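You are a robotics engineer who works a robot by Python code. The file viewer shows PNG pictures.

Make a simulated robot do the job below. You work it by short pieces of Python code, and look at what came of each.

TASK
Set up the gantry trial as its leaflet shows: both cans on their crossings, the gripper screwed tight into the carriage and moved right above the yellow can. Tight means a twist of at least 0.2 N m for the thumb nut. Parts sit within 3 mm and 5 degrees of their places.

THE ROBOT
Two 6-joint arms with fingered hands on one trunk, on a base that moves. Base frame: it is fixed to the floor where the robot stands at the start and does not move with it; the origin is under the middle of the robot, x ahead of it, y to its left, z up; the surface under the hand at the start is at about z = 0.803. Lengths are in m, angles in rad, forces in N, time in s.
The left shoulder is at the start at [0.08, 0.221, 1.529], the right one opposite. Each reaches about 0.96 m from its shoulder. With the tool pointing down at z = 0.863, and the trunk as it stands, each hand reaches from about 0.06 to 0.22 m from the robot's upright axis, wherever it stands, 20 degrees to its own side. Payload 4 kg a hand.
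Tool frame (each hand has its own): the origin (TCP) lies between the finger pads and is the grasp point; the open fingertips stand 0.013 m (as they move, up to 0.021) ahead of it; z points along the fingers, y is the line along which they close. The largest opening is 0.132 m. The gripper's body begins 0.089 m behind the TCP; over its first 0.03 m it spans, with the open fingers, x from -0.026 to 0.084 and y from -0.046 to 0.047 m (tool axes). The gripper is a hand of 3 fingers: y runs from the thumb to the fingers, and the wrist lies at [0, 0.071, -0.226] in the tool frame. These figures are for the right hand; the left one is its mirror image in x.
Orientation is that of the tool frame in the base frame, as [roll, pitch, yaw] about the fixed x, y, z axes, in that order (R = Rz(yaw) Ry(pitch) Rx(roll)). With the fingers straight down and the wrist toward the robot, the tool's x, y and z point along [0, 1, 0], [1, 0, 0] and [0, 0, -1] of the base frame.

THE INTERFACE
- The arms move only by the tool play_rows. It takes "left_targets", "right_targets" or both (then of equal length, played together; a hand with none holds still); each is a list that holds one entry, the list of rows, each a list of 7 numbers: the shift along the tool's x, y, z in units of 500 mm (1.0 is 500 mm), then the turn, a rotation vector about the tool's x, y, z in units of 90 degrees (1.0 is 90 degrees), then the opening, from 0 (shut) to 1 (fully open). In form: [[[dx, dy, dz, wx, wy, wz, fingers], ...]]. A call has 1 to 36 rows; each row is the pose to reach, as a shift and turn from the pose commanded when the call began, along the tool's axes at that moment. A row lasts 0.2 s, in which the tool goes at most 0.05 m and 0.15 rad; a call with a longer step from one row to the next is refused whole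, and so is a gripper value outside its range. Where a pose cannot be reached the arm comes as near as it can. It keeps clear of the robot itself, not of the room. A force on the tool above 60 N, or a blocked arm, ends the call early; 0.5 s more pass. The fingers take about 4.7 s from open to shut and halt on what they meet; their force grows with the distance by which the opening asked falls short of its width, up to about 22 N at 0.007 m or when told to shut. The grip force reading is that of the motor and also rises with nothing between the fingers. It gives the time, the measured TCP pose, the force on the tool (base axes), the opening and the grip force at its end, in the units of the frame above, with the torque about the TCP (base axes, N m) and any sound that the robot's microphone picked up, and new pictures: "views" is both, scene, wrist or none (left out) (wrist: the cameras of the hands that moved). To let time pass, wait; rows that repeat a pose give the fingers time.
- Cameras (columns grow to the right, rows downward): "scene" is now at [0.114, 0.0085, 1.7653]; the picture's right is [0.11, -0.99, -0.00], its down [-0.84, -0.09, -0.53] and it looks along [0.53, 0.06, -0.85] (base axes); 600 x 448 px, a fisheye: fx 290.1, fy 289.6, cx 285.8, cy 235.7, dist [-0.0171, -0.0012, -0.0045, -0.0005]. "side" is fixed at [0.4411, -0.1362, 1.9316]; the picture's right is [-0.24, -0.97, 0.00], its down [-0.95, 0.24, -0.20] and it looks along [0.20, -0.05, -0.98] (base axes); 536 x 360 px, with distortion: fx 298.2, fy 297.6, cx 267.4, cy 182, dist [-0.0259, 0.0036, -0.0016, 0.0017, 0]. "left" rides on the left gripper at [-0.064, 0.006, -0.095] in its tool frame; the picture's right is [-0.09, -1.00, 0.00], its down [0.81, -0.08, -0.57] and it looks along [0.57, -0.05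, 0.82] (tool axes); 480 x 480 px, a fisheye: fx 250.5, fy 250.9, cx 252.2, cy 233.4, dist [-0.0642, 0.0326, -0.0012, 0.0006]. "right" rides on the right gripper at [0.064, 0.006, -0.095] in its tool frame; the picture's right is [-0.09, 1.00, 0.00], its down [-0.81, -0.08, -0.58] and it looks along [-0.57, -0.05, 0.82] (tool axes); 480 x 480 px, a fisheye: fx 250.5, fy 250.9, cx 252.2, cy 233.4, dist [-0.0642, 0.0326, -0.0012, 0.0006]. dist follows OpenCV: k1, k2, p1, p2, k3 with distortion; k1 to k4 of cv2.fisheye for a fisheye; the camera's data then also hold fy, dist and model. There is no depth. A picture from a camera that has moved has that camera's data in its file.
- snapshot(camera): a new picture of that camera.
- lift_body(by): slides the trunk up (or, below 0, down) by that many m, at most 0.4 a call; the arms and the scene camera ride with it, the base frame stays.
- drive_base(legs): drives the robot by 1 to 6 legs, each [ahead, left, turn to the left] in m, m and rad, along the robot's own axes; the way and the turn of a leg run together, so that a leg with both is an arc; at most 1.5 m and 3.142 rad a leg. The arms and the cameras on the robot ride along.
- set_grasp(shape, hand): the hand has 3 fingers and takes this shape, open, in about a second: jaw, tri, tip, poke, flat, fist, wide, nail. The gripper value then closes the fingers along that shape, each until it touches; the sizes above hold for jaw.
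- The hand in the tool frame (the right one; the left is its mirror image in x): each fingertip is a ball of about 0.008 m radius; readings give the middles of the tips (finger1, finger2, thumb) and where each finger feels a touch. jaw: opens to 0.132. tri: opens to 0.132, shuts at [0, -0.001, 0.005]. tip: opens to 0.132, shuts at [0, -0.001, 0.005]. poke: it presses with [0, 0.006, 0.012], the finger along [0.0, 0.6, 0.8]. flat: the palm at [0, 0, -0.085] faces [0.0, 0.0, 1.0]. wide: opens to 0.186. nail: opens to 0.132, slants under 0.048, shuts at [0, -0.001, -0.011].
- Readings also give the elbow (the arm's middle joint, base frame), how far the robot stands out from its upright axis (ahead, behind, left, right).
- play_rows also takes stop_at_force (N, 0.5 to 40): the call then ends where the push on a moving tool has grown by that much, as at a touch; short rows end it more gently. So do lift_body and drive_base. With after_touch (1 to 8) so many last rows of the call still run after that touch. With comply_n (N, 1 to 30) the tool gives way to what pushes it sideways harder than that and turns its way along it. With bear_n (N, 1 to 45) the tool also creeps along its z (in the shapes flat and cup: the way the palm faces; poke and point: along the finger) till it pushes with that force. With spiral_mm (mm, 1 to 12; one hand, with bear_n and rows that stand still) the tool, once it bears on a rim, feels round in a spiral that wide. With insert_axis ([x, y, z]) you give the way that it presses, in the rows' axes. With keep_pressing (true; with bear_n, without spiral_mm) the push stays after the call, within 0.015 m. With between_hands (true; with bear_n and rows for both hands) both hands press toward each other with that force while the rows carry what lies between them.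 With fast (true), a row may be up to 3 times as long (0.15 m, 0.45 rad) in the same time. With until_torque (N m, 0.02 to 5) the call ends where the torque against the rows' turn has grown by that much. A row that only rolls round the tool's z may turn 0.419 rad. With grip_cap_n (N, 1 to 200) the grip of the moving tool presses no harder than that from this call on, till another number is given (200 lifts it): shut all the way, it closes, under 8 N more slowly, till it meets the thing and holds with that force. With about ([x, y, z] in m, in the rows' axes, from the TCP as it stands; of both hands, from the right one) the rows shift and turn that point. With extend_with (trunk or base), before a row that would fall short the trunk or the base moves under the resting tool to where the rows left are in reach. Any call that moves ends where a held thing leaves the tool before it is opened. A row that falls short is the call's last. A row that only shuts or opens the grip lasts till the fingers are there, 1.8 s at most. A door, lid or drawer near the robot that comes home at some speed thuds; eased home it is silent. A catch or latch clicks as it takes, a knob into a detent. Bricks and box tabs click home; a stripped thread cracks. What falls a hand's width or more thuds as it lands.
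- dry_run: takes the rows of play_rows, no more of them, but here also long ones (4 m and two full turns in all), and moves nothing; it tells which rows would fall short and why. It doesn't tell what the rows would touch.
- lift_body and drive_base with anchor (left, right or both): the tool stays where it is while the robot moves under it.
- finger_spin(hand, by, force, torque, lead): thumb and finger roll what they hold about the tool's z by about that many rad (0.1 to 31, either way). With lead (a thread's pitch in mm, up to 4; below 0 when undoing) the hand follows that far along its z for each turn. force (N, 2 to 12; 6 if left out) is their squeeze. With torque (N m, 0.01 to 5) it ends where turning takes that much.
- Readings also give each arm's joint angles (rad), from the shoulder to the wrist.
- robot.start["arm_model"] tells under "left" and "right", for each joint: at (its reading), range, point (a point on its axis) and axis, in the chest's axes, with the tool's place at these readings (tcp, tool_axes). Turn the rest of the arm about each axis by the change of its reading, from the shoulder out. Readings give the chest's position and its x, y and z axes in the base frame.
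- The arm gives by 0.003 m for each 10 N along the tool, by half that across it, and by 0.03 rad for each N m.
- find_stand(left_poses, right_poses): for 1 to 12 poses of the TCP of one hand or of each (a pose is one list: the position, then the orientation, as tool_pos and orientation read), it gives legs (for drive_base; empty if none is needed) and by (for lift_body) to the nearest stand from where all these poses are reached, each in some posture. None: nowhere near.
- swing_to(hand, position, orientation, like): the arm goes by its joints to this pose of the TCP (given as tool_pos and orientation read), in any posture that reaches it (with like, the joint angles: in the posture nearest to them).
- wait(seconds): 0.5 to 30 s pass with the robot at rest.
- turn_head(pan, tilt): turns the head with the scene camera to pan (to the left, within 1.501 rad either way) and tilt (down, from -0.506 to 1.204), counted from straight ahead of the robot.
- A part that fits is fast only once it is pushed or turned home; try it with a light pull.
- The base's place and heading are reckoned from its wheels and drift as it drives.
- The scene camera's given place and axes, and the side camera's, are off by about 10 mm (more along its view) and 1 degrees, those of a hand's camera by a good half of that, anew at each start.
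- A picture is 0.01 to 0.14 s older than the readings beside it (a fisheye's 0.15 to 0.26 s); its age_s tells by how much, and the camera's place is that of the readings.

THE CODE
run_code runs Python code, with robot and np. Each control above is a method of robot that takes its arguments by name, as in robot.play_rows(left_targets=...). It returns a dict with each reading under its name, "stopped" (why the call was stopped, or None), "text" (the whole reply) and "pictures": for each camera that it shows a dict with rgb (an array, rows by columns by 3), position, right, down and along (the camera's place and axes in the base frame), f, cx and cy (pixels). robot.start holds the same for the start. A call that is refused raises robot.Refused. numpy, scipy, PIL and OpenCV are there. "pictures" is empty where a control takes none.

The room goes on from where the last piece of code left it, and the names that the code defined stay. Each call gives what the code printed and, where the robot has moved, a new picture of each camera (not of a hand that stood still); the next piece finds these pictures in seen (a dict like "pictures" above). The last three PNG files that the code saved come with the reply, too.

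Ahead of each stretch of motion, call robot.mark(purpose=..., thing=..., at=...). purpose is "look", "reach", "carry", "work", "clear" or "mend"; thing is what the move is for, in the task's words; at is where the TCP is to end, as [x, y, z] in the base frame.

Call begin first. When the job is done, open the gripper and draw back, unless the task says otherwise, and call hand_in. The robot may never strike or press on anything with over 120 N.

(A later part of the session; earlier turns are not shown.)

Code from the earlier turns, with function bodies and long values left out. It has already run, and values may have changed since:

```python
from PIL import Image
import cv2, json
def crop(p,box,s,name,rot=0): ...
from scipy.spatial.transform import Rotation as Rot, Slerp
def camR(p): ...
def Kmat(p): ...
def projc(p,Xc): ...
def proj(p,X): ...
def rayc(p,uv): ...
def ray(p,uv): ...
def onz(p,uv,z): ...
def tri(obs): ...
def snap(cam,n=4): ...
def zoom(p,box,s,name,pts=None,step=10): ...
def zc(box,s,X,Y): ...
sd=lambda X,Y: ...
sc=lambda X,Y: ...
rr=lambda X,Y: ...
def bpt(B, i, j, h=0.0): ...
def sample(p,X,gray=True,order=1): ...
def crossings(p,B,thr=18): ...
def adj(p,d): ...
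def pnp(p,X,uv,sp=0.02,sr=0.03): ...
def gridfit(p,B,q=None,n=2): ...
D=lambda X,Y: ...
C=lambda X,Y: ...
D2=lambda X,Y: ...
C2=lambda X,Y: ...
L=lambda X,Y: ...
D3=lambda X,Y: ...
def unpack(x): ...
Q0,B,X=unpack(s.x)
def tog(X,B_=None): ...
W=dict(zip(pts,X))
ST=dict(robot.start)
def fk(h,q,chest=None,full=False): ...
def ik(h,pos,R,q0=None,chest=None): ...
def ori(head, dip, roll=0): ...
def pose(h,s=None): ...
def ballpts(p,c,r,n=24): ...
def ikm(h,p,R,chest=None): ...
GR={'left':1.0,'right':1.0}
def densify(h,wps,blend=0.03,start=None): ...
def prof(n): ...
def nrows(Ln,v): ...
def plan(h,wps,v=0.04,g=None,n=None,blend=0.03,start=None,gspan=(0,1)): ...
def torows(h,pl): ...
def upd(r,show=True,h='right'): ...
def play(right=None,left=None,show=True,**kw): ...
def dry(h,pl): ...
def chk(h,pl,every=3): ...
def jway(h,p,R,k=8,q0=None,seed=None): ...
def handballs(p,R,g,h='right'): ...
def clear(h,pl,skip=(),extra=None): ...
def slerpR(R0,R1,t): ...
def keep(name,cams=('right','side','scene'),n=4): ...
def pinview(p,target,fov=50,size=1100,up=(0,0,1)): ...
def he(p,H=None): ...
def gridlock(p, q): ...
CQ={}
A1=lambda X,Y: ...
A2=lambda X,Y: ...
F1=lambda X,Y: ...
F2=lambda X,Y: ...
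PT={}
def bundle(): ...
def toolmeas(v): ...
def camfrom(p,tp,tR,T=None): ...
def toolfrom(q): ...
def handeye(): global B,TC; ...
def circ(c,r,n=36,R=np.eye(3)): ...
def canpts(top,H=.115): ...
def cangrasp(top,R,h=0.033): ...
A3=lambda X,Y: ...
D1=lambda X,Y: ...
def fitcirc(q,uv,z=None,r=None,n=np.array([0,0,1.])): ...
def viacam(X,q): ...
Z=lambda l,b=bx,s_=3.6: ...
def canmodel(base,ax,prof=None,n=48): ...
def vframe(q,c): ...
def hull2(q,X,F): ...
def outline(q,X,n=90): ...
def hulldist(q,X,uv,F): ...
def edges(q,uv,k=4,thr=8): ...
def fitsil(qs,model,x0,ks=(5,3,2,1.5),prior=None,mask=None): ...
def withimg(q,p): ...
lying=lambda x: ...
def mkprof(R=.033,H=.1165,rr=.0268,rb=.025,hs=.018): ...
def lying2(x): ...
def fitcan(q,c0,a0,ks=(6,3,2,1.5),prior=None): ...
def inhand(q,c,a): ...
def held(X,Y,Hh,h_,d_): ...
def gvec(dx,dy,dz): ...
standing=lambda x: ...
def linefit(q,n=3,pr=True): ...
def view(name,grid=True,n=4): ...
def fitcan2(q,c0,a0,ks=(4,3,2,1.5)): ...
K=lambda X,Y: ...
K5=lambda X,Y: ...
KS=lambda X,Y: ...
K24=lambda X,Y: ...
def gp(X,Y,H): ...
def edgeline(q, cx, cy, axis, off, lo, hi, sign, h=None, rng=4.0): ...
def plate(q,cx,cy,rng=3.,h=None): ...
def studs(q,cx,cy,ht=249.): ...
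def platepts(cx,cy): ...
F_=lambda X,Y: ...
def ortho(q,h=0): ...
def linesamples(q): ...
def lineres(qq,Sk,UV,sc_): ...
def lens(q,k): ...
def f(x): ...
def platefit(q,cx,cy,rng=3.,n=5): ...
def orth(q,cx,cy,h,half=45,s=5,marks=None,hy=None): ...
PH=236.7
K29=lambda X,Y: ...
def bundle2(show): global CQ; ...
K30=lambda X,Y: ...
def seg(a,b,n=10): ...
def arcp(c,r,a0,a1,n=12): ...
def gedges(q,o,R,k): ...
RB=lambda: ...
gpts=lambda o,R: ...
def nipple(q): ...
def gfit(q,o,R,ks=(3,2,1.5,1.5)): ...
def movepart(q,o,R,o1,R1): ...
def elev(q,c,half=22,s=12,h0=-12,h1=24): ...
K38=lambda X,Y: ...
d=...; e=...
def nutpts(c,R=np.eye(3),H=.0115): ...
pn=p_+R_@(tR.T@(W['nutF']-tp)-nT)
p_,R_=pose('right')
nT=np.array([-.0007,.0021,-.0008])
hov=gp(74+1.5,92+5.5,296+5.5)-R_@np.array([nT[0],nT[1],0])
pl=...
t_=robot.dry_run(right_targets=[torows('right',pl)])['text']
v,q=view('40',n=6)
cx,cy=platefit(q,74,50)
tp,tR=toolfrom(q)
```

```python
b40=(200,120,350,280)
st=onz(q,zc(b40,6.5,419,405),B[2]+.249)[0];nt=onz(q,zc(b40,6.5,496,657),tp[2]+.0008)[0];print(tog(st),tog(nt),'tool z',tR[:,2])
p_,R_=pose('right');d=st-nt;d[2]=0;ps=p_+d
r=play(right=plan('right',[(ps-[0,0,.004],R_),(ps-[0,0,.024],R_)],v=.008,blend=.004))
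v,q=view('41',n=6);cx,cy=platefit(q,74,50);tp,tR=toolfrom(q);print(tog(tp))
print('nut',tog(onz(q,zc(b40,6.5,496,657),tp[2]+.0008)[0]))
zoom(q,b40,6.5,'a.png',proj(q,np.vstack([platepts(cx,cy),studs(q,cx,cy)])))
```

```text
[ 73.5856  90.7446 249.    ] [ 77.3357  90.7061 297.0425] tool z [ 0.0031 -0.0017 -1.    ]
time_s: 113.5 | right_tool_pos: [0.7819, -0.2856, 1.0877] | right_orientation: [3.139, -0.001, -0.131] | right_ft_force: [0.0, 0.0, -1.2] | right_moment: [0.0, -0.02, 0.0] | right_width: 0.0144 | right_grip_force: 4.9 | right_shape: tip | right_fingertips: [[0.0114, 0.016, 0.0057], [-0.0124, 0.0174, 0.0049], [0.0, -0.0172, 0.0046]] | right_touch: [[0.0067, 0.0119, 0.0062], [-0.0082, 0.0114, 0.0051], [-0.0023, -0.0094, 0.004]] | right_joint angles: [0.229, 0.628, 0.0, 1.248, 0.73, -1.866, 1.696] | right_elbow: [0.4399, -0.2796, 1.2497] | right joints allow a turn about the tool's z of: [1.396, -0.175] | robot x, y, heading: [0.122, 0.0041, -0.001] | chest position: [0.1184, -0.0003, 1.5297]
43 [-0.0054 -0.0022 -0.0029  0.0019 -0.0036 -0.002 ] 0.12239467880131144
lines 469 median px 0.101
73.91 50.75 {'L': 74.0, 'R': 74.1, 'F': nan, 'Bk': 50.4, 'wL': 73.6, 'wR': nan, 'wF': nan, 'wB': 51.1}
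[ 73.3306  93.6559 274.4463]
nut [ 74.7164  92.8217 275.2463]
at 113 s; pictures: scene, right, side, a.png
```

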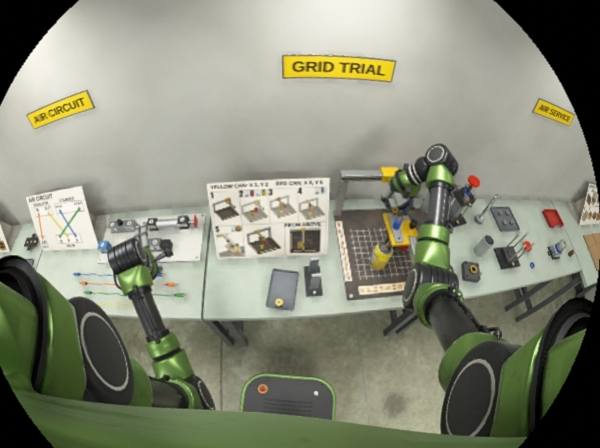

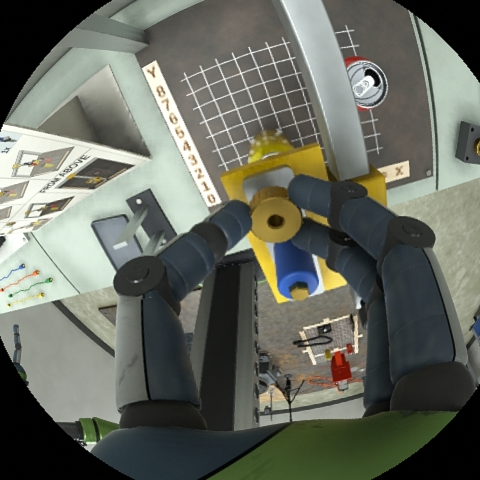

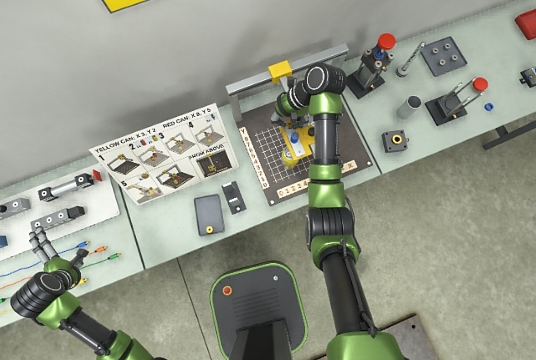

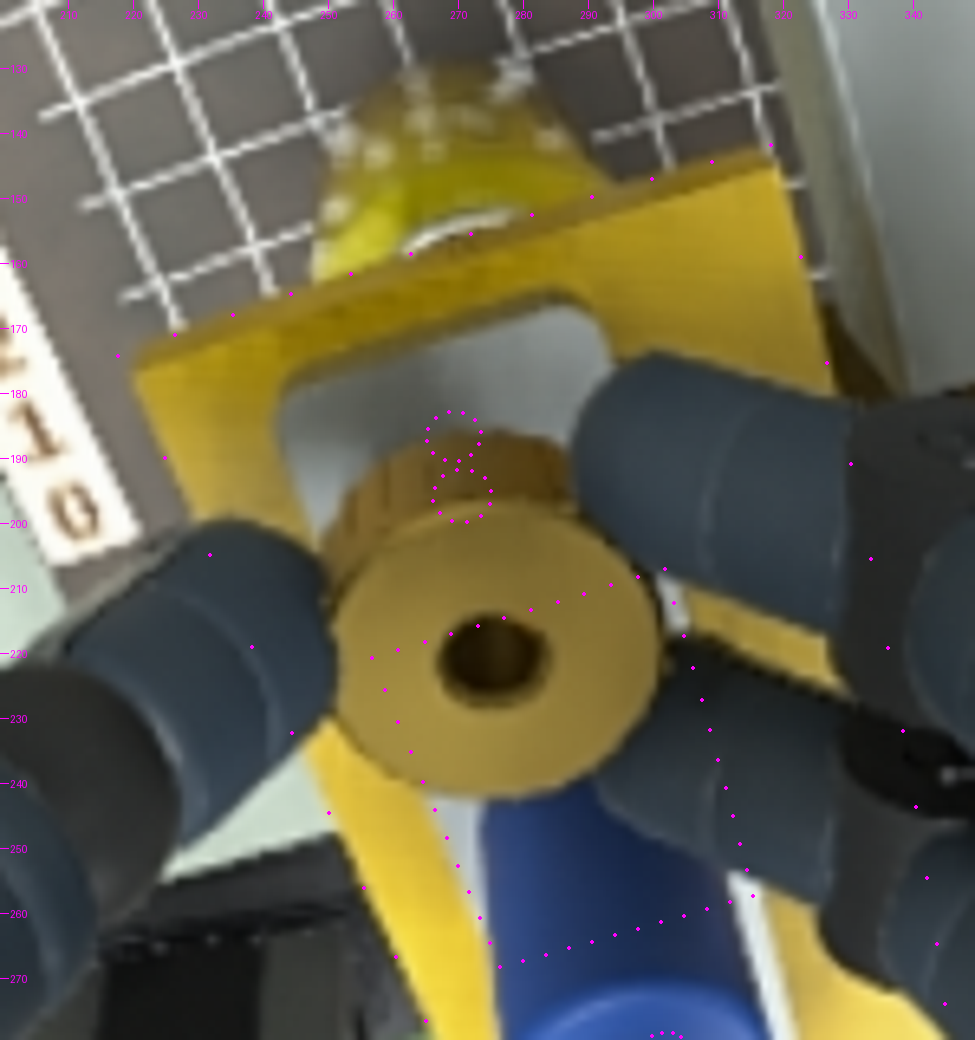

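```python
c40=tog(onz(CQ['40','right'],[zc(b40,6.5,122,293),zc(b40,6.5,693,108)],B[2]+PH/1000));c41=tog(onz(q,[zc(b40,6.5,131,374),zc(b40,6.5,780,165)],B[2]+PH/1000));print(c40,c41)
st41=tog(st)+(c41-c40).mean(0);n41=tog(onz(q,zc(b40,6.5,494.5,657),tp[2]+.0008)[0]);print(st41,n41)
p_,R_=pose('right');ps=p_+gvec(*(st41-n41)[:2],0)
r=play(right=[(ps-[0,0,d/1000],R_,.06) for d in (1,3,5,7,8.5,10,11.5,13,14.5,16,17.5,19)],stop_at_force=2.5)
v,q=view('42',n=6);cx,cy=platefit(q,74,50);tp,tR=toolfrom(q);print(tog(tp))
zoom(q,b40,6.5,'a.png');zoom(v['scene'],(370,190,430,250),12,'b.png')
```

```text
[[ 48.0481 108.1754 236.7   ]
 [108.8656 107.8922 236.7   ]] [[ 48.6818 108.7326 236.7   ]
 [109.4961 108.7901 236.7   ]]
[ 74.2177  91.4721 249.    ] [ 74.6161  92.8577 275.2463]
time_s: 115.6 | right_tool_pos: [0.7791, -0.2849, 1.0778] | right_orientation: [3.139, -0.001, -0.131] | right_ft_force: [-0.9, -0.7, 0.8] | right_moment: [-0.01, 0.01, -0.02] | right_width: 0.0143 | right_grip_force: 5.0 | right_shape: tip | right_fingertips: [[0.0114, 0.016, 0.0057], [-0.0124, 0.0174, 0.0049], [0.0, -0.0172, 0.0046]] | right_touch: [[0.0065, 0.0122, 0.0058], [-0.007, 0.0118, 0.0047], [-0.002, -0.0103, 0.0044]] | right_joint angles: [0.229, 0.618, 0.0, 1.239, 0.724, -1.85, 1.682] | right_elbow: [0.4345, -0.2806, 1.2485] | right joints allow a turn about the tool's z of: [1.396, -0.175] | robot x, y, heading: [0.122, 0.0041, -0.001] | chest position: [0.1181, -0.0004, 1.5297] | stopped in row 8 (right hand): the force on the tool changed by as much as was asked; the commanded pose now lies on the row's line, as far along as the tool got
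47 [-0.0047 -0.0025 -0.0044  0.0009 -0.0031 -0.0007] 0.12250948184525567
lines 469 median px 0.103
73.92 50.34 {'L': 74.1, 'R': 74.2, 'F': nan, 'Bk': 50.3, 'wL': 73.5, 'wR': nan, 'wF': nan, 'wB': nan}
[ 73.0933  91.8998 263.294 ]
at 116 s; pictures: scene, right, side, a.png, b.png
```

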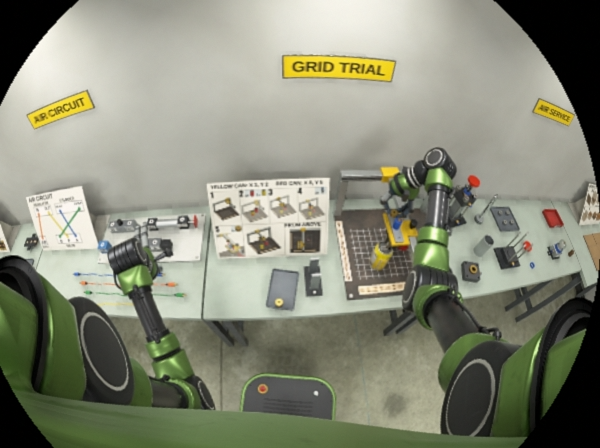

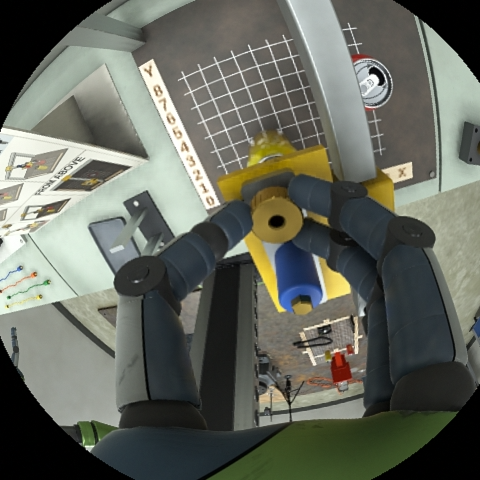

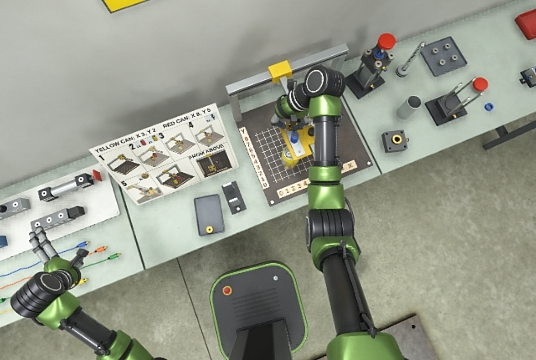

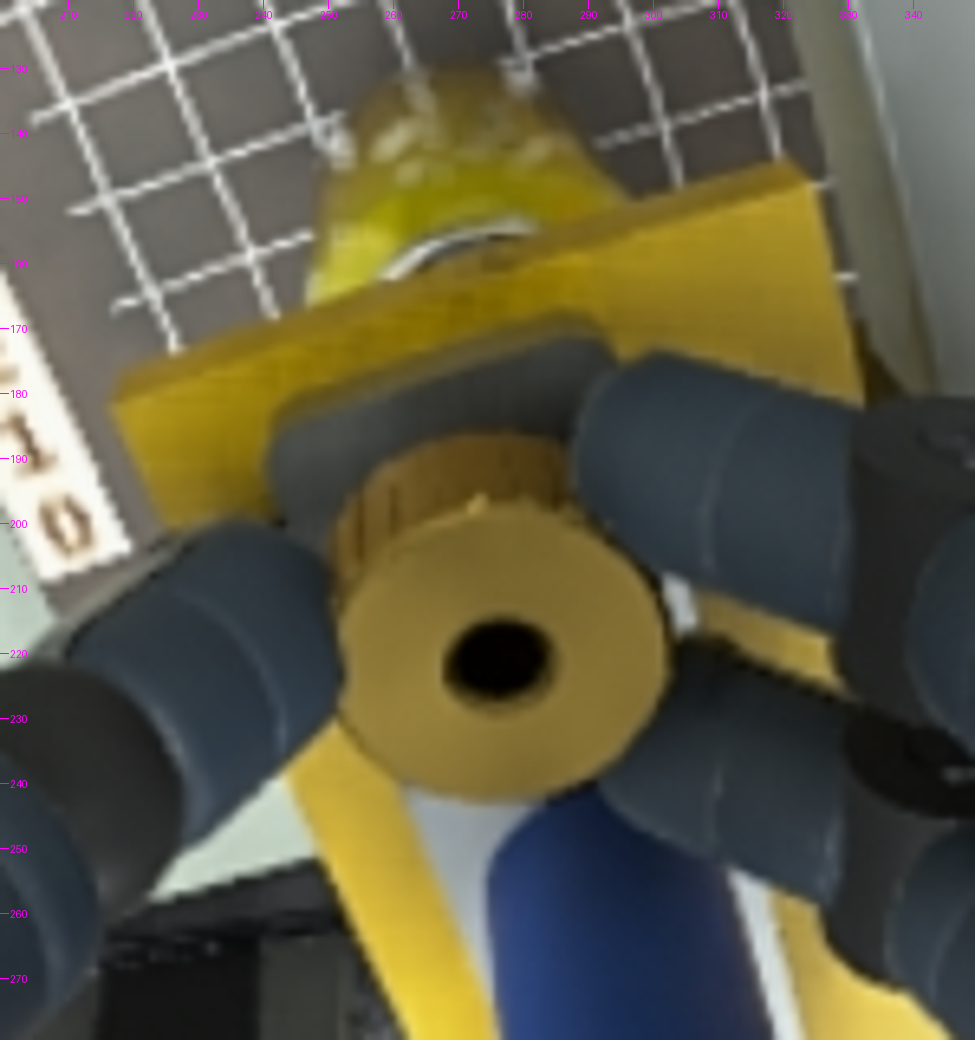

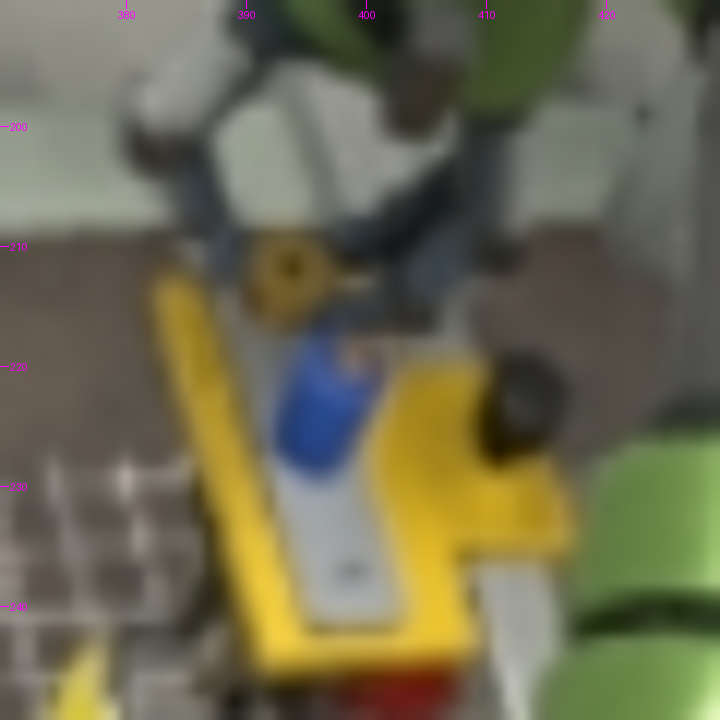

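```python
robot.mark(purpose='work',thing='thumb nut',at=(pose('right')[0]-[0,0,.004]).tolist())
r=upd(robot.finger_spin(hand='right',by=6.3,force=5,torque=0.1,lead=0.8))
v,q=view('43',n=6);cx,cy=platefit(q,74,50);tp,tR=toolfrom(q);print(tog(tp))
zoom(q,b40,6.5,'a.png')
```

```text
time_s: 126.5 | right_tool_pos: [0.7809, -0.2855, 1.0791] | right_orientation: [3.136, 0.009, -0.739] | right_ft_force: [1.4, -0.6, -0.7] | right_mean force: [1.11, -0.59, -0.11] | right_moment: [0.04, 0.02, 0.07] | right_width: 0.02 | right_grip_force: 0.1 | right_shape: tip | right_fingertips: [[0.0119, 0.0175, 0.0048], [-0.0111, 0.02, 0.0057], [0.0004, -0.0191, 0.0039]] | right_touch: [-, [-0.0196, 0.0341, -0.0097], -] | right_joint angles: [0.215, 0.508, 0.0, 1.428, 0.59, -1.552, 2.203] | right_elbow: [0.409, -0.2634, 1.2184] | robot x, y, heading: [0.122, 0.0041, -0.001] | chest position: [0.1185, -0.0005, 1.5297] | fingers rolled: 0.82 | strokes: 2 | stopped: the twist at the wrist rose to the torque asked for
40 [-0.0064 -0.0007 -0.0043 -0.0009 -0.0083 -0.0006] 0.1062894041566056
lines 406 median px 0.087
nan nan {'L': nan, 'R': nan, 'F': nan, 'Bk': nan, 'wL': nan, 'wR': nan, 'wF': nan, 'wB': nan}
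[ 72.0171  91.0956 263.5386]
at 126 s; pictures: scene, right, side, a.png
```

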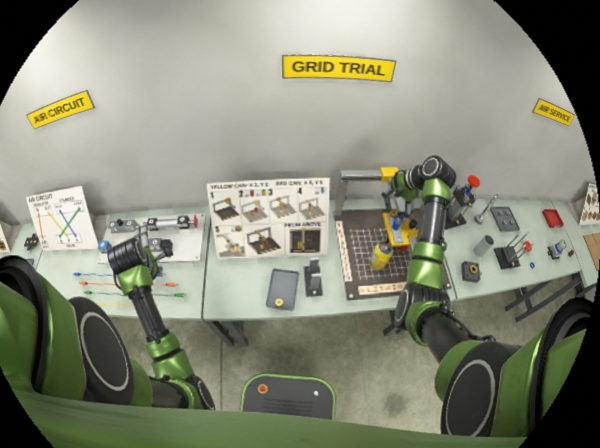

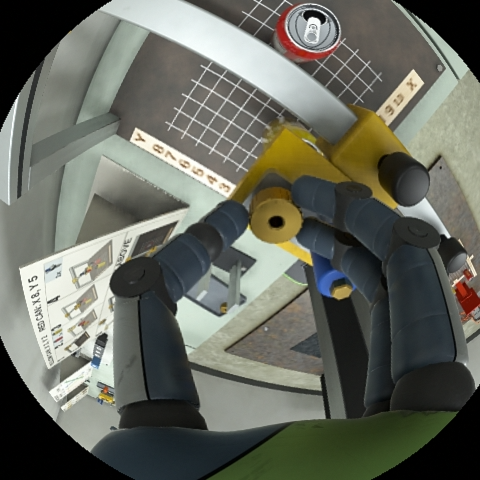

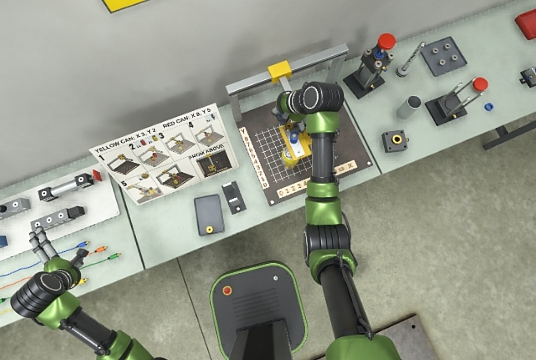

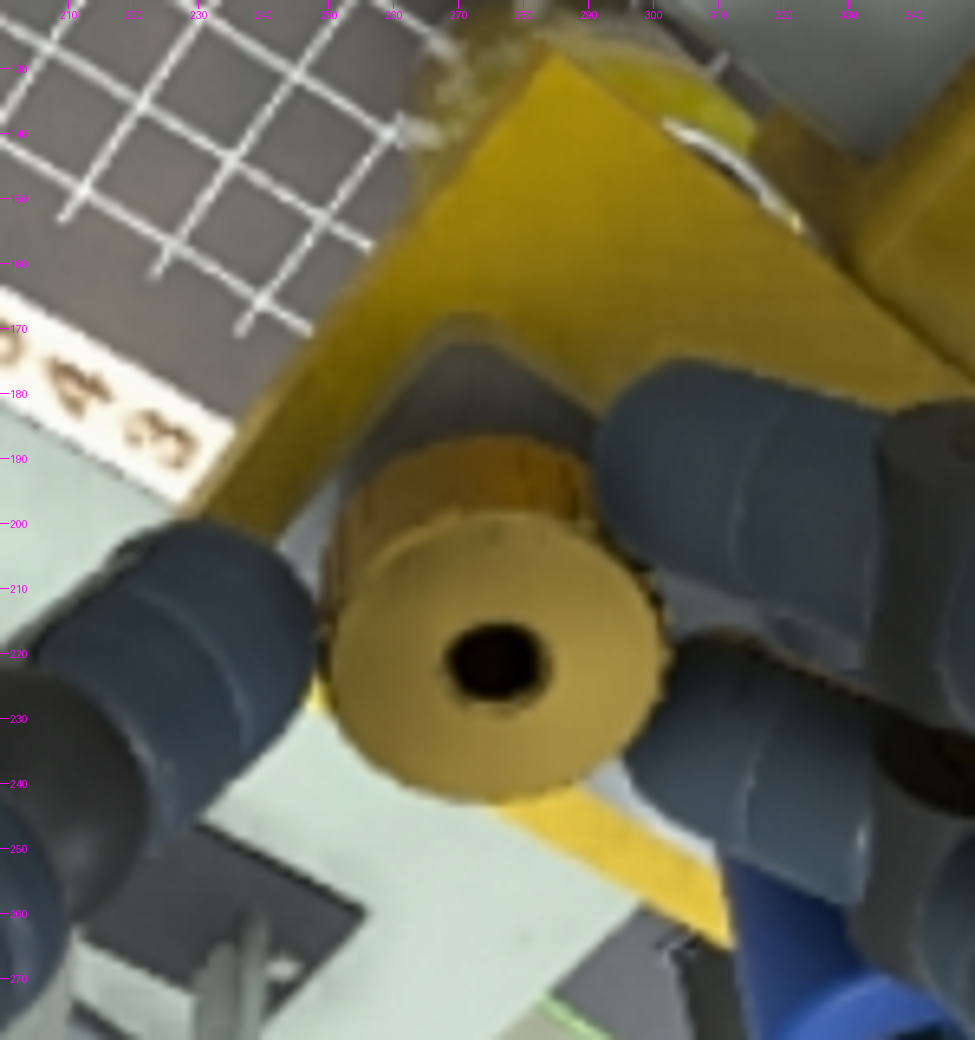

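```python
GR['right']=0.02/.132
p_,R_=pose('right');nutc=p_+R_@np.array([-.0007,.0018,0]);nutn=nutc+gvec(0,-83,0)
def hrange(c,chest,tilt=0):
    q_=np.array(ST['right_joint angles']);best=None
    for h_ in range(-50,71,4):
        R=ori(h_,90)@Rot.from_euler('x',tilt,degrees=True).as_matrix();q_,e=ik('right',c-R@np.array([0,.002,0]),R,q_,chest)
        if e>3e-4 or q_[5]<-1.985: break
        best=(h_,q_.round(2).tolist())
    return best
for dx,dy,dz in ((0,0,0),(0,0,.055),(-.05,0,.055),(-.08,0,.055),(-.12,0,.055),(0,-.15,.055),(0,-.3,.055),(-.04,-.2,.055)):
    ch=np.array(ST['chest position'])+[dx,dy,dz];print(dx,dy,dz,'far',hrange(nutc,ch),'near',hrange(nutn,ch))
print(ST['trunk travel left (down, up)'])
```

```text
0 0 0 far (6, [0.22, 0.69, 0.0, 1.11, 0.72, -1.95, 1.47]) near (-10, [0.28, 0.41, 0.0, 1.57, 0.76, -1.95, 1.77])
0 0 0.055 far (26, [0.2, 0.77, 0.0, 0.81, 0.59, -1.98, 1.04]) near (2, [0.28, 0.42, 0.0, 1.4, 0.72, -1.96, 1.49])
-0.05 0 0.055 far (10, [0.2, 1.0, 0.0, 0.36, 0.64, -1.64, 1.15]) near (14, [0.24, 0.6, 0.0, 1.09, 0.67, -1.98, 1.27])
-0.08 0 0.055 far (-14, [0.2, 1.02, 0.0, 0.32, 0.72, -1.36, 1.45]) near (22, [0.22, 0.75, 0.0, 0.84, 0.61, -1.96, 1.09])
-0.12 0 0.055 far (-50, [0.16, 1.01, 0.0, 0.33, 0.64, -0.95, 2.0]) near (18, [0.22, 0.98, 0.0, 0.39, 0.6, -1.74, 1.03])
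0 -0.15 0.055 far (42, [-0.05, 0.78, 0.0, 0.77, 0.58, -1.98, 1.01]) near (18, [-0.02, 0.41, 0.0, 1.41, 0.72, -1.95, 1.51])
0 -0.3 0.055 far (46, [-0.29, 1.02, 0.0, 0.32, 0.6, -1.7, 1.02]) near (42, [-0.3, 0.57, 0.0, 1.16, 0.69, -1.96, 1.34])
-0.04 -0.2 0.055 far (26, [-0.11, 0.98, 0.0, 0.4, 0.65, -1.64, 1.18]) near (34, [-0.11, 0.6, 0.0, 1.11, 0.67, -1.98, 1.28])
[-0.782, 0.058]
at 126 s; pictures: none, as the robot has not moved
```

```python
AB=np.array([-.0005,.0019,0])
def spinrow(deg,g,dz=0):
    R=Rot.from_euler('z',deg,degrees=True);return [float(x) for x in np.r_[(AB-R.apply(AB)+[0,0,dz/1000])/.5,0,0,deg/90,g]]
def rows(rw,show=True,**kw):
    r=robot.play_rows(right_targets=[rw],**kw);GR['right']=rw[-1][6];return upd(r,show)
rw=[spinrow(a,g_) for a,g_ in ((-6,.18),(-22,.23),(-38,.25),(-44,.25))]
try: r=rows(rw)
except robot.Refused as e:
    print('refused',e);r=rows([spinrow(a,.25) for a in np.linspace(0,-44,7)[1:]])
r=upd(robot.lift_body(by=0.055,anchor='right'))
v,q=view('44',n=6);cx,cy=platefit(q,74,50);tp,tR=toolfrom(q);print(tog(tp))
zoom(q,b40,6.5,'a.png')
```

```text
time_s: 127.8 | right_tool_pos: [0.7766, -0.2844, 1.0795] | right_orientation: [3.14, 0.003, 0.028] | right_ft_force: [-0.7, 0.5, -0.5] | right_moment: [0.0, 0.01, 0.01] | right_width: 0.0314 | right_grip_force: 0.1 | right_shape: tip | right_fingertips: [[0.0122, 0.0238, 0.0052], [-0.0115, 0.025, 0.0054], [0.0002, -0.0254, 0.0045]] | right_joint angles: [0.225, 0.651, 0.0, 1.187, 0.728, -1.939, 1.553] | right_elbow: [0.4474, -0.2809, 1.2543] | right joints allow a turn about the tool's z of: [1.571, 0.0] | robot x, y, heading: [0.122, 0.0041, -0.001] | chest position: [0.1181, -0.0002, 1.5297]
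time_s: 129.2 | right_tool_pos: [0.7775, -0.2847, 1.0784] | right_orientation: [3.14, 0.008, 0.029] | right_ft_force: [0.1, 0.2, -0.1] | right_moment: [0.0, 0.01, -0.02] | right_width: 0.0314 | right_grip_force: 0.0 | right_shape: tip | right_fingertips: [[0.0122, 0.0238, 0.0052], [-0.0115, 0.025, 0.0054], [0.0002, -0.0254, 0.0045]] | right_joint angles: [0.225, 0.641, 0.0, 1.044, 0.695, -1.822, 1.45] | right_elbow: [0.4403, -0.2779, 1.3031] | robot x, y, heading: [0.122, 0.0041, -0.001] | chest position: [0.1201, -0.0, 1.5847]
43 [-0.0021  0.0016 -0.0043 -0.0057  0.0008 -0.0004] 0.11835872129544193
lines 454 median px 0.109
71.51 50.51 {'L': 71.4, 'R': 71.8, 'F': nan, 'Bk': 50.5, 'wL': 70.7, 'wR': 72.2, 'wF': nan, 'wB': nan}
[ 70.2932  91.5203 264.0634]
at 129 s; pictures: scene, right, left, side, a.png
```

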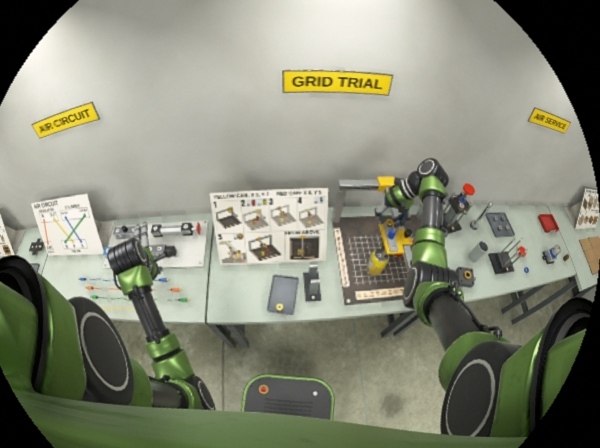

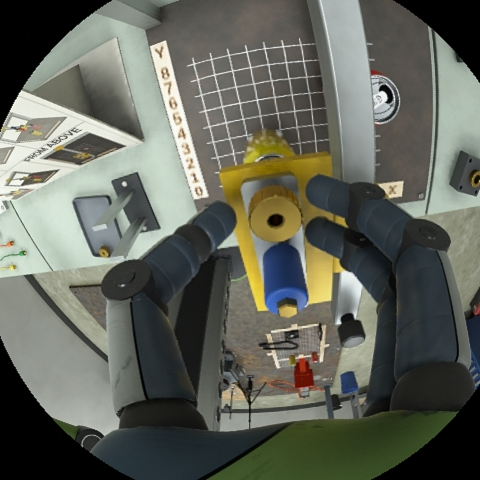

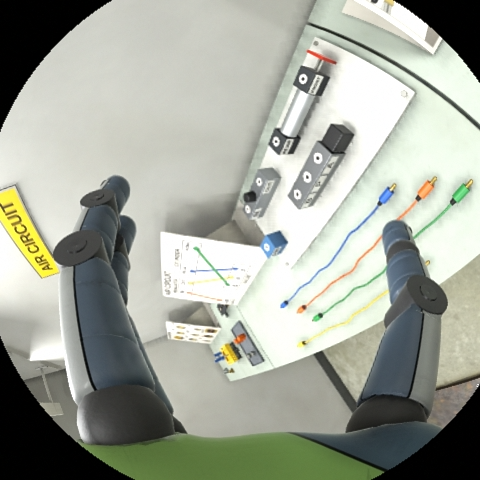

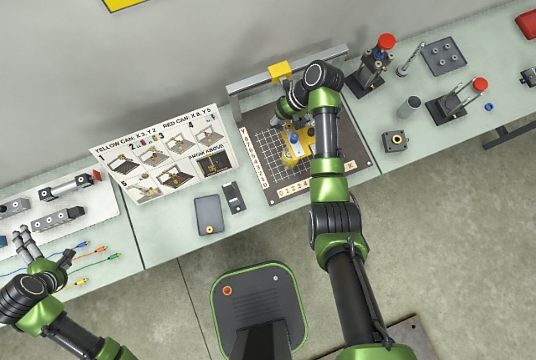

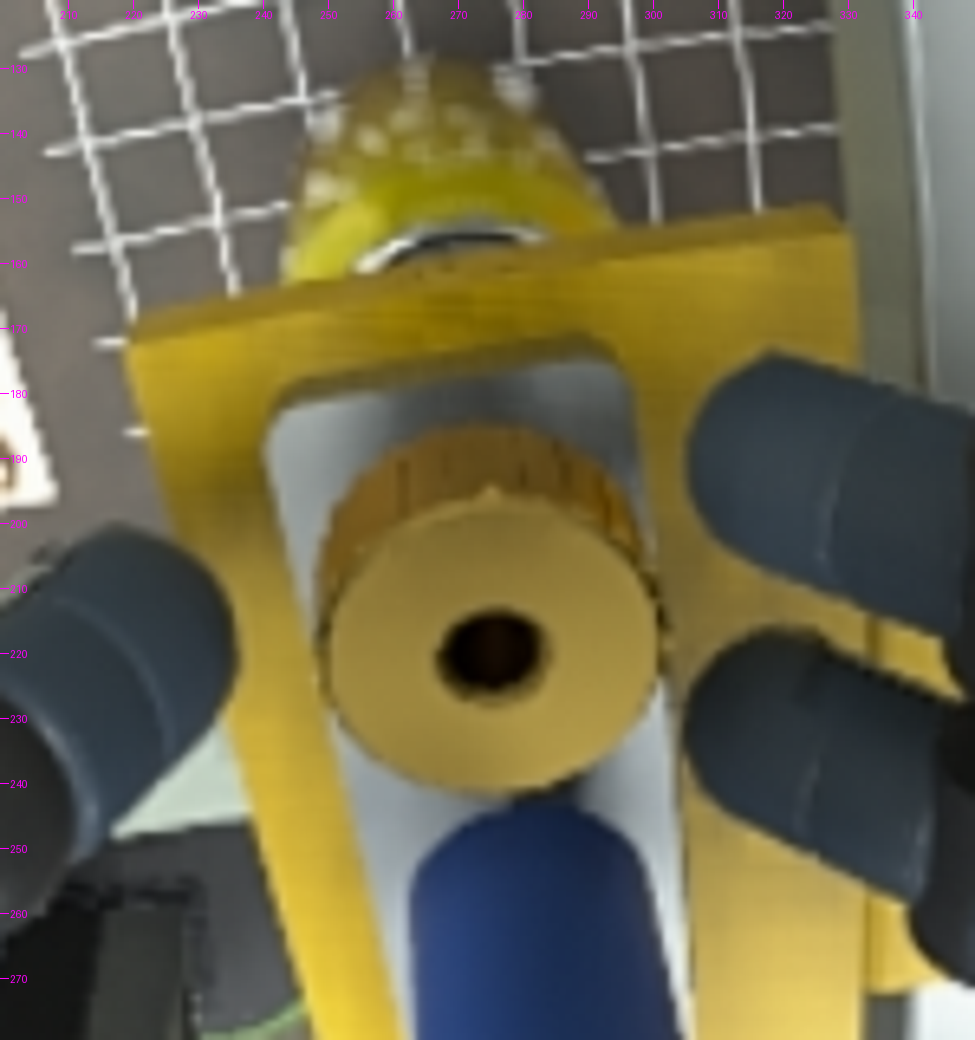

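```python
def heading(): R=pose('right')[1];return np.degrees(np.arctan2(R[1,0],R[0,0]))
def ease(a,b,n): return a+(b-a)*prof(n)
def brief(r): print('t',r['time_s'],'h %.1f'%heading(),'pos',r['right_tool_pos'],'F',r['right_ft_force'],'M',r['right_moment'],'w',r['right_width'],'grip',r['right_grip_force'],'|',r['stopped'],[l for l in r['text'].split('\n') if 'sound' in l or 'heard' in l])
GO,GC=.175,.05
def stroke(hi,lo,dz=0.,tq=.12,cap=8):
    global HD
    back=HD-hi;rw=[]
    if GR['right']<GO-.02: rw.append(spinrow(0,GO))
    rw+=[spinrow(a,GO) for a in ease(0,back,max(2,nrows(abs(back),23)))]+[spinrow(back,GC)]
    n=nrows(hi-lo,20);rw+=[spinrow(a,GC,dz*(i+1)/n) for i,a in enumerate(ease(back,back+hi-lo,n))]
    r=rows(rw,show=False,until_torque=tq,grip_cap_n=cap);brief(r);HD=lo if not r['stopped'] else heading();return r
HD=heading();print(robot.dry_run(right_targets=[[spinrow(HD-24,GO)]])['text'][:200])
robot.mark(purpose='work',thing='thumb nut',at=(pose('right')[0]-[0,0,.004]).tolist())
r=stroke(24,-32,dz=.4)
v,q=view('45',n=6);zoom(q,b40,5,'a.png')
if not r['stopped']:
    for i in range(4):
        r=stroke(24,-32,dz=.15)
        if r['stopped']: break
    v,q=view('46',n=6);zoom(q,b40,5,'b.png')
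```

```text
every row is in reach
right fingertips at the last pose, as now bent (base frame): [[0.799, -0.302, 1.074], [0.777, -0.313, 1.075], [0.768, -0.262, 1.075]]
t 131.9 h -32.1 pos [0.779, -0.2856, 1.0804] F [-0.2, 0.5, 0.0] M [0.0, 0.01, 0.02] w 0.0176 grip 4.9 | None []
37 [-0.0045  0.0015 -0.0052 -0.0018 -0.0035  0.0387] 0.10747082380635889
lines 394 median px 0.091
t 135.9 h -32.1 pos [0.779, -0.2855, 1.0787] F [0.2, 0.2, -0.3] M [0.06, 0.0, 0.02] w 0.0168 grip 5.4 | None []
t 140.0 h -32.1 pos [0.7795, -0.2855, 1.0783] F [-0.2, -1.0, 0.6] M [-0.01, 0.01, 0.02] w 0.0158 grip 6.7 | None []
t 144.0 h -32.2 pos [0.7793, -0.2855, 1.0786] F [-0.2, 1.1, -0.4] M [0.01, 0.02, 0.02] w 0.0159 grip 8.2 | None []
t 147.8 h -32.0 pos [0.7795, -0.286, 1.0784] F [-0.3, 1.2, 1.4] M [-0.07, -0.04, 0.0] w 0.0171 grip 5.5 | None []
35 [-0.0063 -0.0003 -0.0049 -0.001  -0.0051  0.0042] 0.10740844200908072
lines 422 median px 0.097
at 148 s; pictures: scene, right, side, a.png, b.png
```

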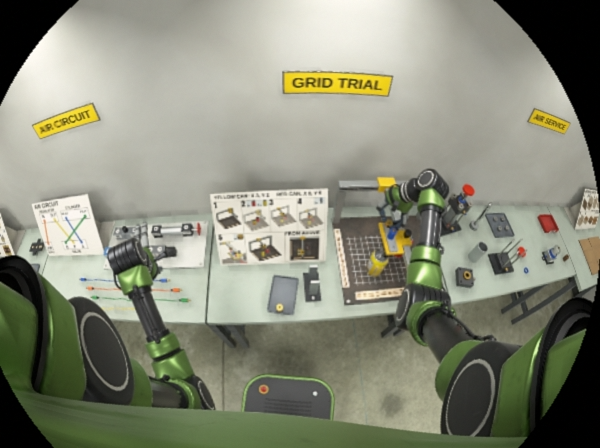

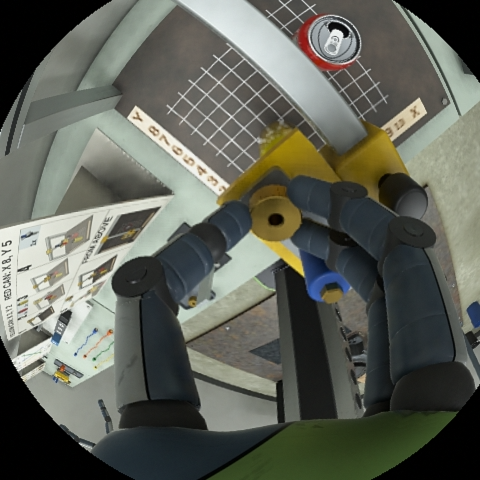

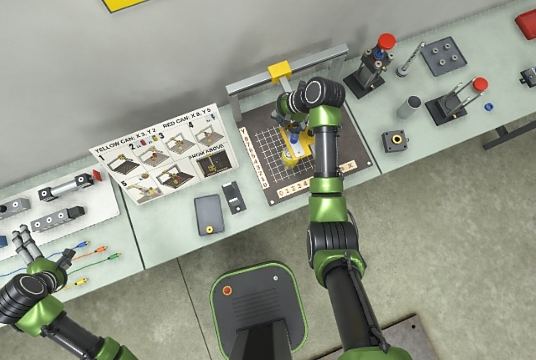

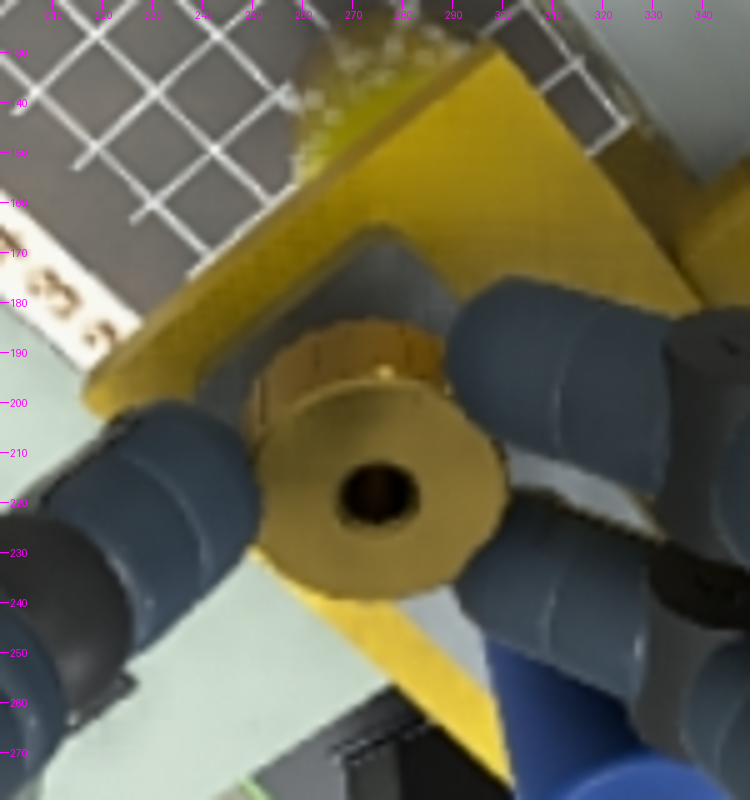

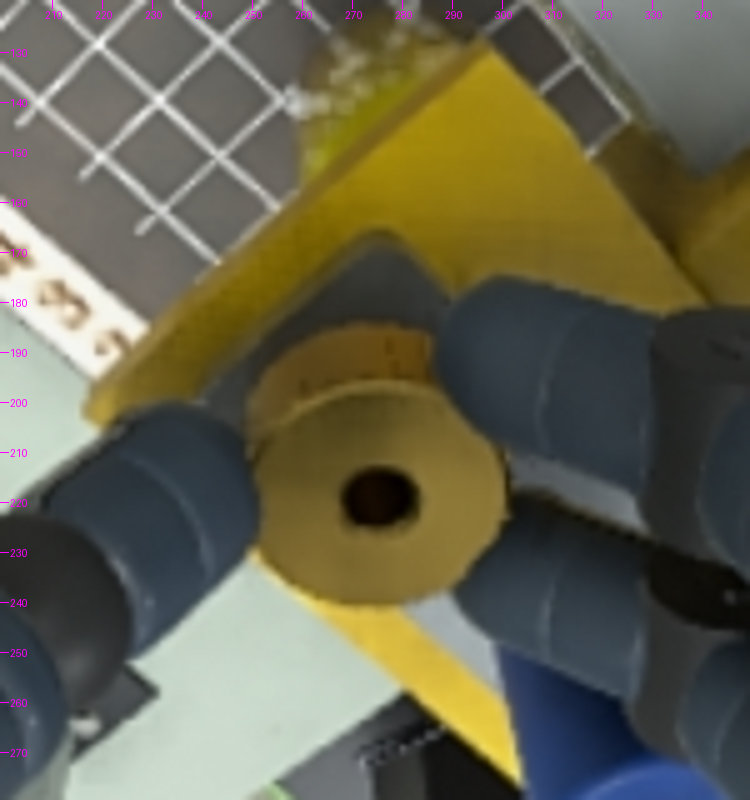

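```python
def regrip(hi,cap=10,dz=0.):
    global HD
    back=HD-hi;rw=[spinrow(0,GO)]+[spinrow(a,GO,dz) for a in ease(0,back,max(2,nrows(abs(back),23)))]+[spinrow(back,0.,dz)]
    r=rows(rw,show=False,grip_cap_n=cap);HD=hi;brief(r);print('   touch',r.get('right_touch'));return r
def turn(lo,dz=0.,tq=.12,step=20):
    global HD
    n=nrows(HD-lo,step);r=rows([spinrow(a,0.,dz*(i+1)/n) for i,a in enumerate(ease(0,HD-lo,n))],show=False,until_torque=tq);brief(r);HD=lo if not r['stopped'] else heading();return r
r=regrip(24);v,q=view('47',n=4);zoom(q,(235,170,315,255),9,'a.png')
r=turn(-32,.15);v,q=view('48',n=4);zoom(q,(235,170,315,255),9,'b.png');print(r['text'])
```

```text
t 150.7 h 23.9 pos [0.7783, -0.2849, 1.0777] F [-0.8, 1.0, -1.0] M [-0.02, -0.02, -0.04] w 0.017 grip 10.5 | None []
   touch [[0.0073, 0.0121, 0.0044], [-0.0081, 0.0117, 0.0052], [-0.0008, -0.0097, 0.0043]]
51 [-0.0035 -0.     -0.004  -0.0024  0.001   0.0008] 0.1224386244023673
lines 521 median px 0.108
t 152.0 h -32.3 pos [0.7794, -0.2858, 1.078] F [-0.8, 0.4, -0.8] M [-0.01, 0.01, 0.03] w 0.017 grip 9.9 | None []
36 [-0.0053  0.0021 -0.0042 -0.0009 -0.0044  0.0403] 0.10545353472204938
lines 388 median px 0.095
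time_s: 152.0
left_tool_pos: [0.5868, 0.45, 1.1262]
left_orientation: [2.184, 0.002, 2.057]
left_ft_force: [-0.2, -0.7, 0.8]
left_moment: [-0.01, 0.01, 0.02]
left_width: 0.1319
left_grip_force: 0.0
left_shape: jaw
left_fingertips: [[-0.0123, 0.0739, 0.0055], [0.0114, 0.0737, 0.0048], [0.0002, -0.0747, 0.0042]]
left_joint angles: [0.559, -0.157, 0.0, 2.154, 0.021, -1.737, -0.065]
left_elbow: [0.1832, 0.2104, 1.2103]
right_tool_pos: [0.7794, -0.2858, 1.078]
right_orientation: [3.14, 0.006, -0.564]
right_ft_force: [-0.8, 0.4, -0.8]
right_moment: [-0.01, 0.01, 0.03]
right_width: 0.017
right_grip_force: 9.9
right_shape: tip
right_fingertips: [[0.0119, 0.0159, 0.005], [-0.0121, 0.0161, 0.0042], [-0.0001, -0.017, 0.005]]
right_touch: [[0.0071, 0.0117, 0.0055], [-0.0074, 0.0112, 0.0056], [-0.0018, -0.0101, 0.0041]]
right_joint angles: [0.223, 0.51, 0.0, 1.26, 0.653, -1.517, 1.96]
right_elbow: [0.4061, -0.2686, 1.2772]
right joints allow a turn about the tool's z of: [0.873, -1.047]
trunk travel left (down, up): [-0.837, 0.003]
robot x, y, heading: [0.122, 0.0041, -0.002]
stands out: [0.742, 0.29, 0.494, 0.407]
chest position: [0.1201, 0.0002, 1.5846]
chest axes: [[1.0, -0.0009, -0.0023], [0.0009, 1.0, 0.0], [0.0023, 0.0, 1.0]]
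head pan, tilt: [0.108, 1.004]
at 152 s; pictures: scene, side, a.png, b.png
```

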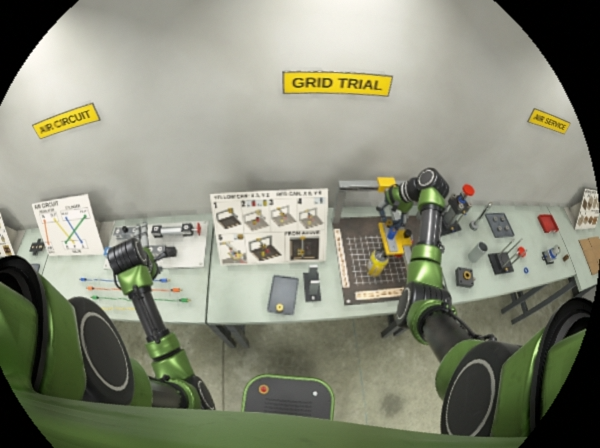

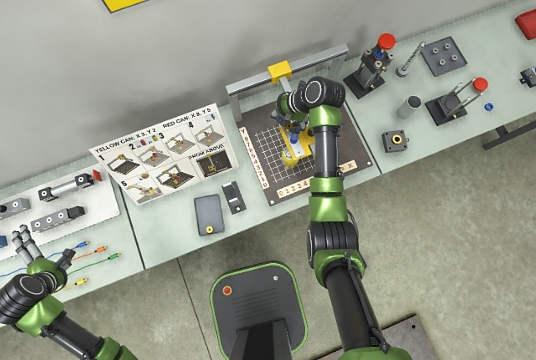

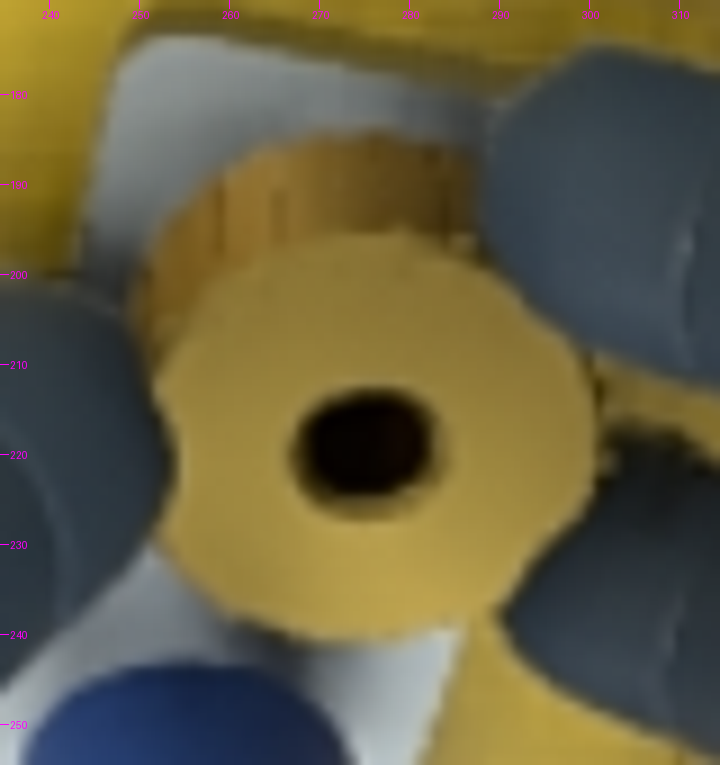

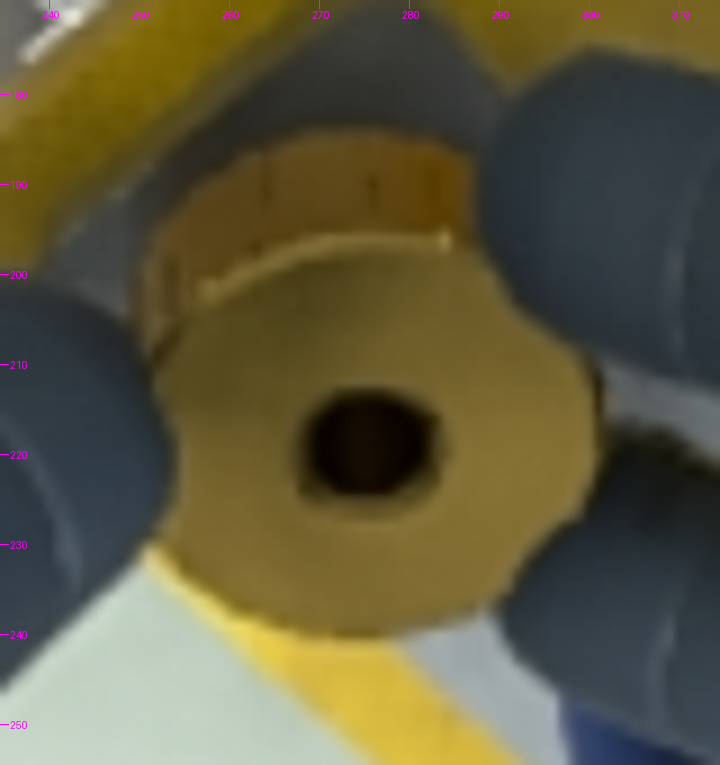

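```python
def holepx(q):
    a=q['rgb'].astype(float)[200:238,258:294].sum(2);m=a<.45*np.percentile(a,60)
    n,lab,st_,cen=cv2.connectedComponentsWithStats(m.astype(np.uint8));i=1+np.argmin([np.hypot(*(c-[17,18]))+(0 if s__[4]>40 else 99) for c,s__ in zip(cen[1:],st_[1:])]);return cen[i]+[258,200]
ims=[]
for k in ('42','44','46','47'):
    qq=CQ[k,'right'];hp=holepx(qq);print(k,hp.round(2),'tool',tog(toolfrom(qq)[0]).round(1),'nut at h=262',tog(onz(qq,hp,B[2]+.262)[0]).round(2),'slope',(tog(onz(qq,hp,B[2]+.263)[0])-tog(onz(qq,hp,B[2]+.262)[0])).round(2))
    ims.append(orth(qq,78,100,PH,36,7.5,np.vstack([gp(np.arange(44,114,2),110,0),gp(48,np.arange(86,116,2),0),gp(108,np.arange(86,116,2),0)]),hy=18))
Image.fromarray(np.vstack([np.hstack(ims[:2]),np.hstack(ims[2:])])).save('a.png')
```

```text
42 [276.36 221.12] tool [ 73.1  91.9 263.3] nut at h=262 [ 74.41  89.38 262.  ] slope [0.11 0.63 1.  ]
44 [274.94 220.09] tool [ 70.3  91.5 264.1] nut at h=262 [ 71.41  89.41 262.  ] slope [0.01 0.64 1.  ]
46 [275.2  218.99] tool [ 71.4  90.5 262.9] nut at h=262 [ 72.12  89.08 262.  ] slope [0.36 0.52 1.  ]
47 [275.04 218.93] tool [ 71.1  91.8 263.9] nut at h=262 [ 72.77  91.04 262.  ] slope [-0.23  0.61  1.  ]
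at 152 s; pictures: a.png
```

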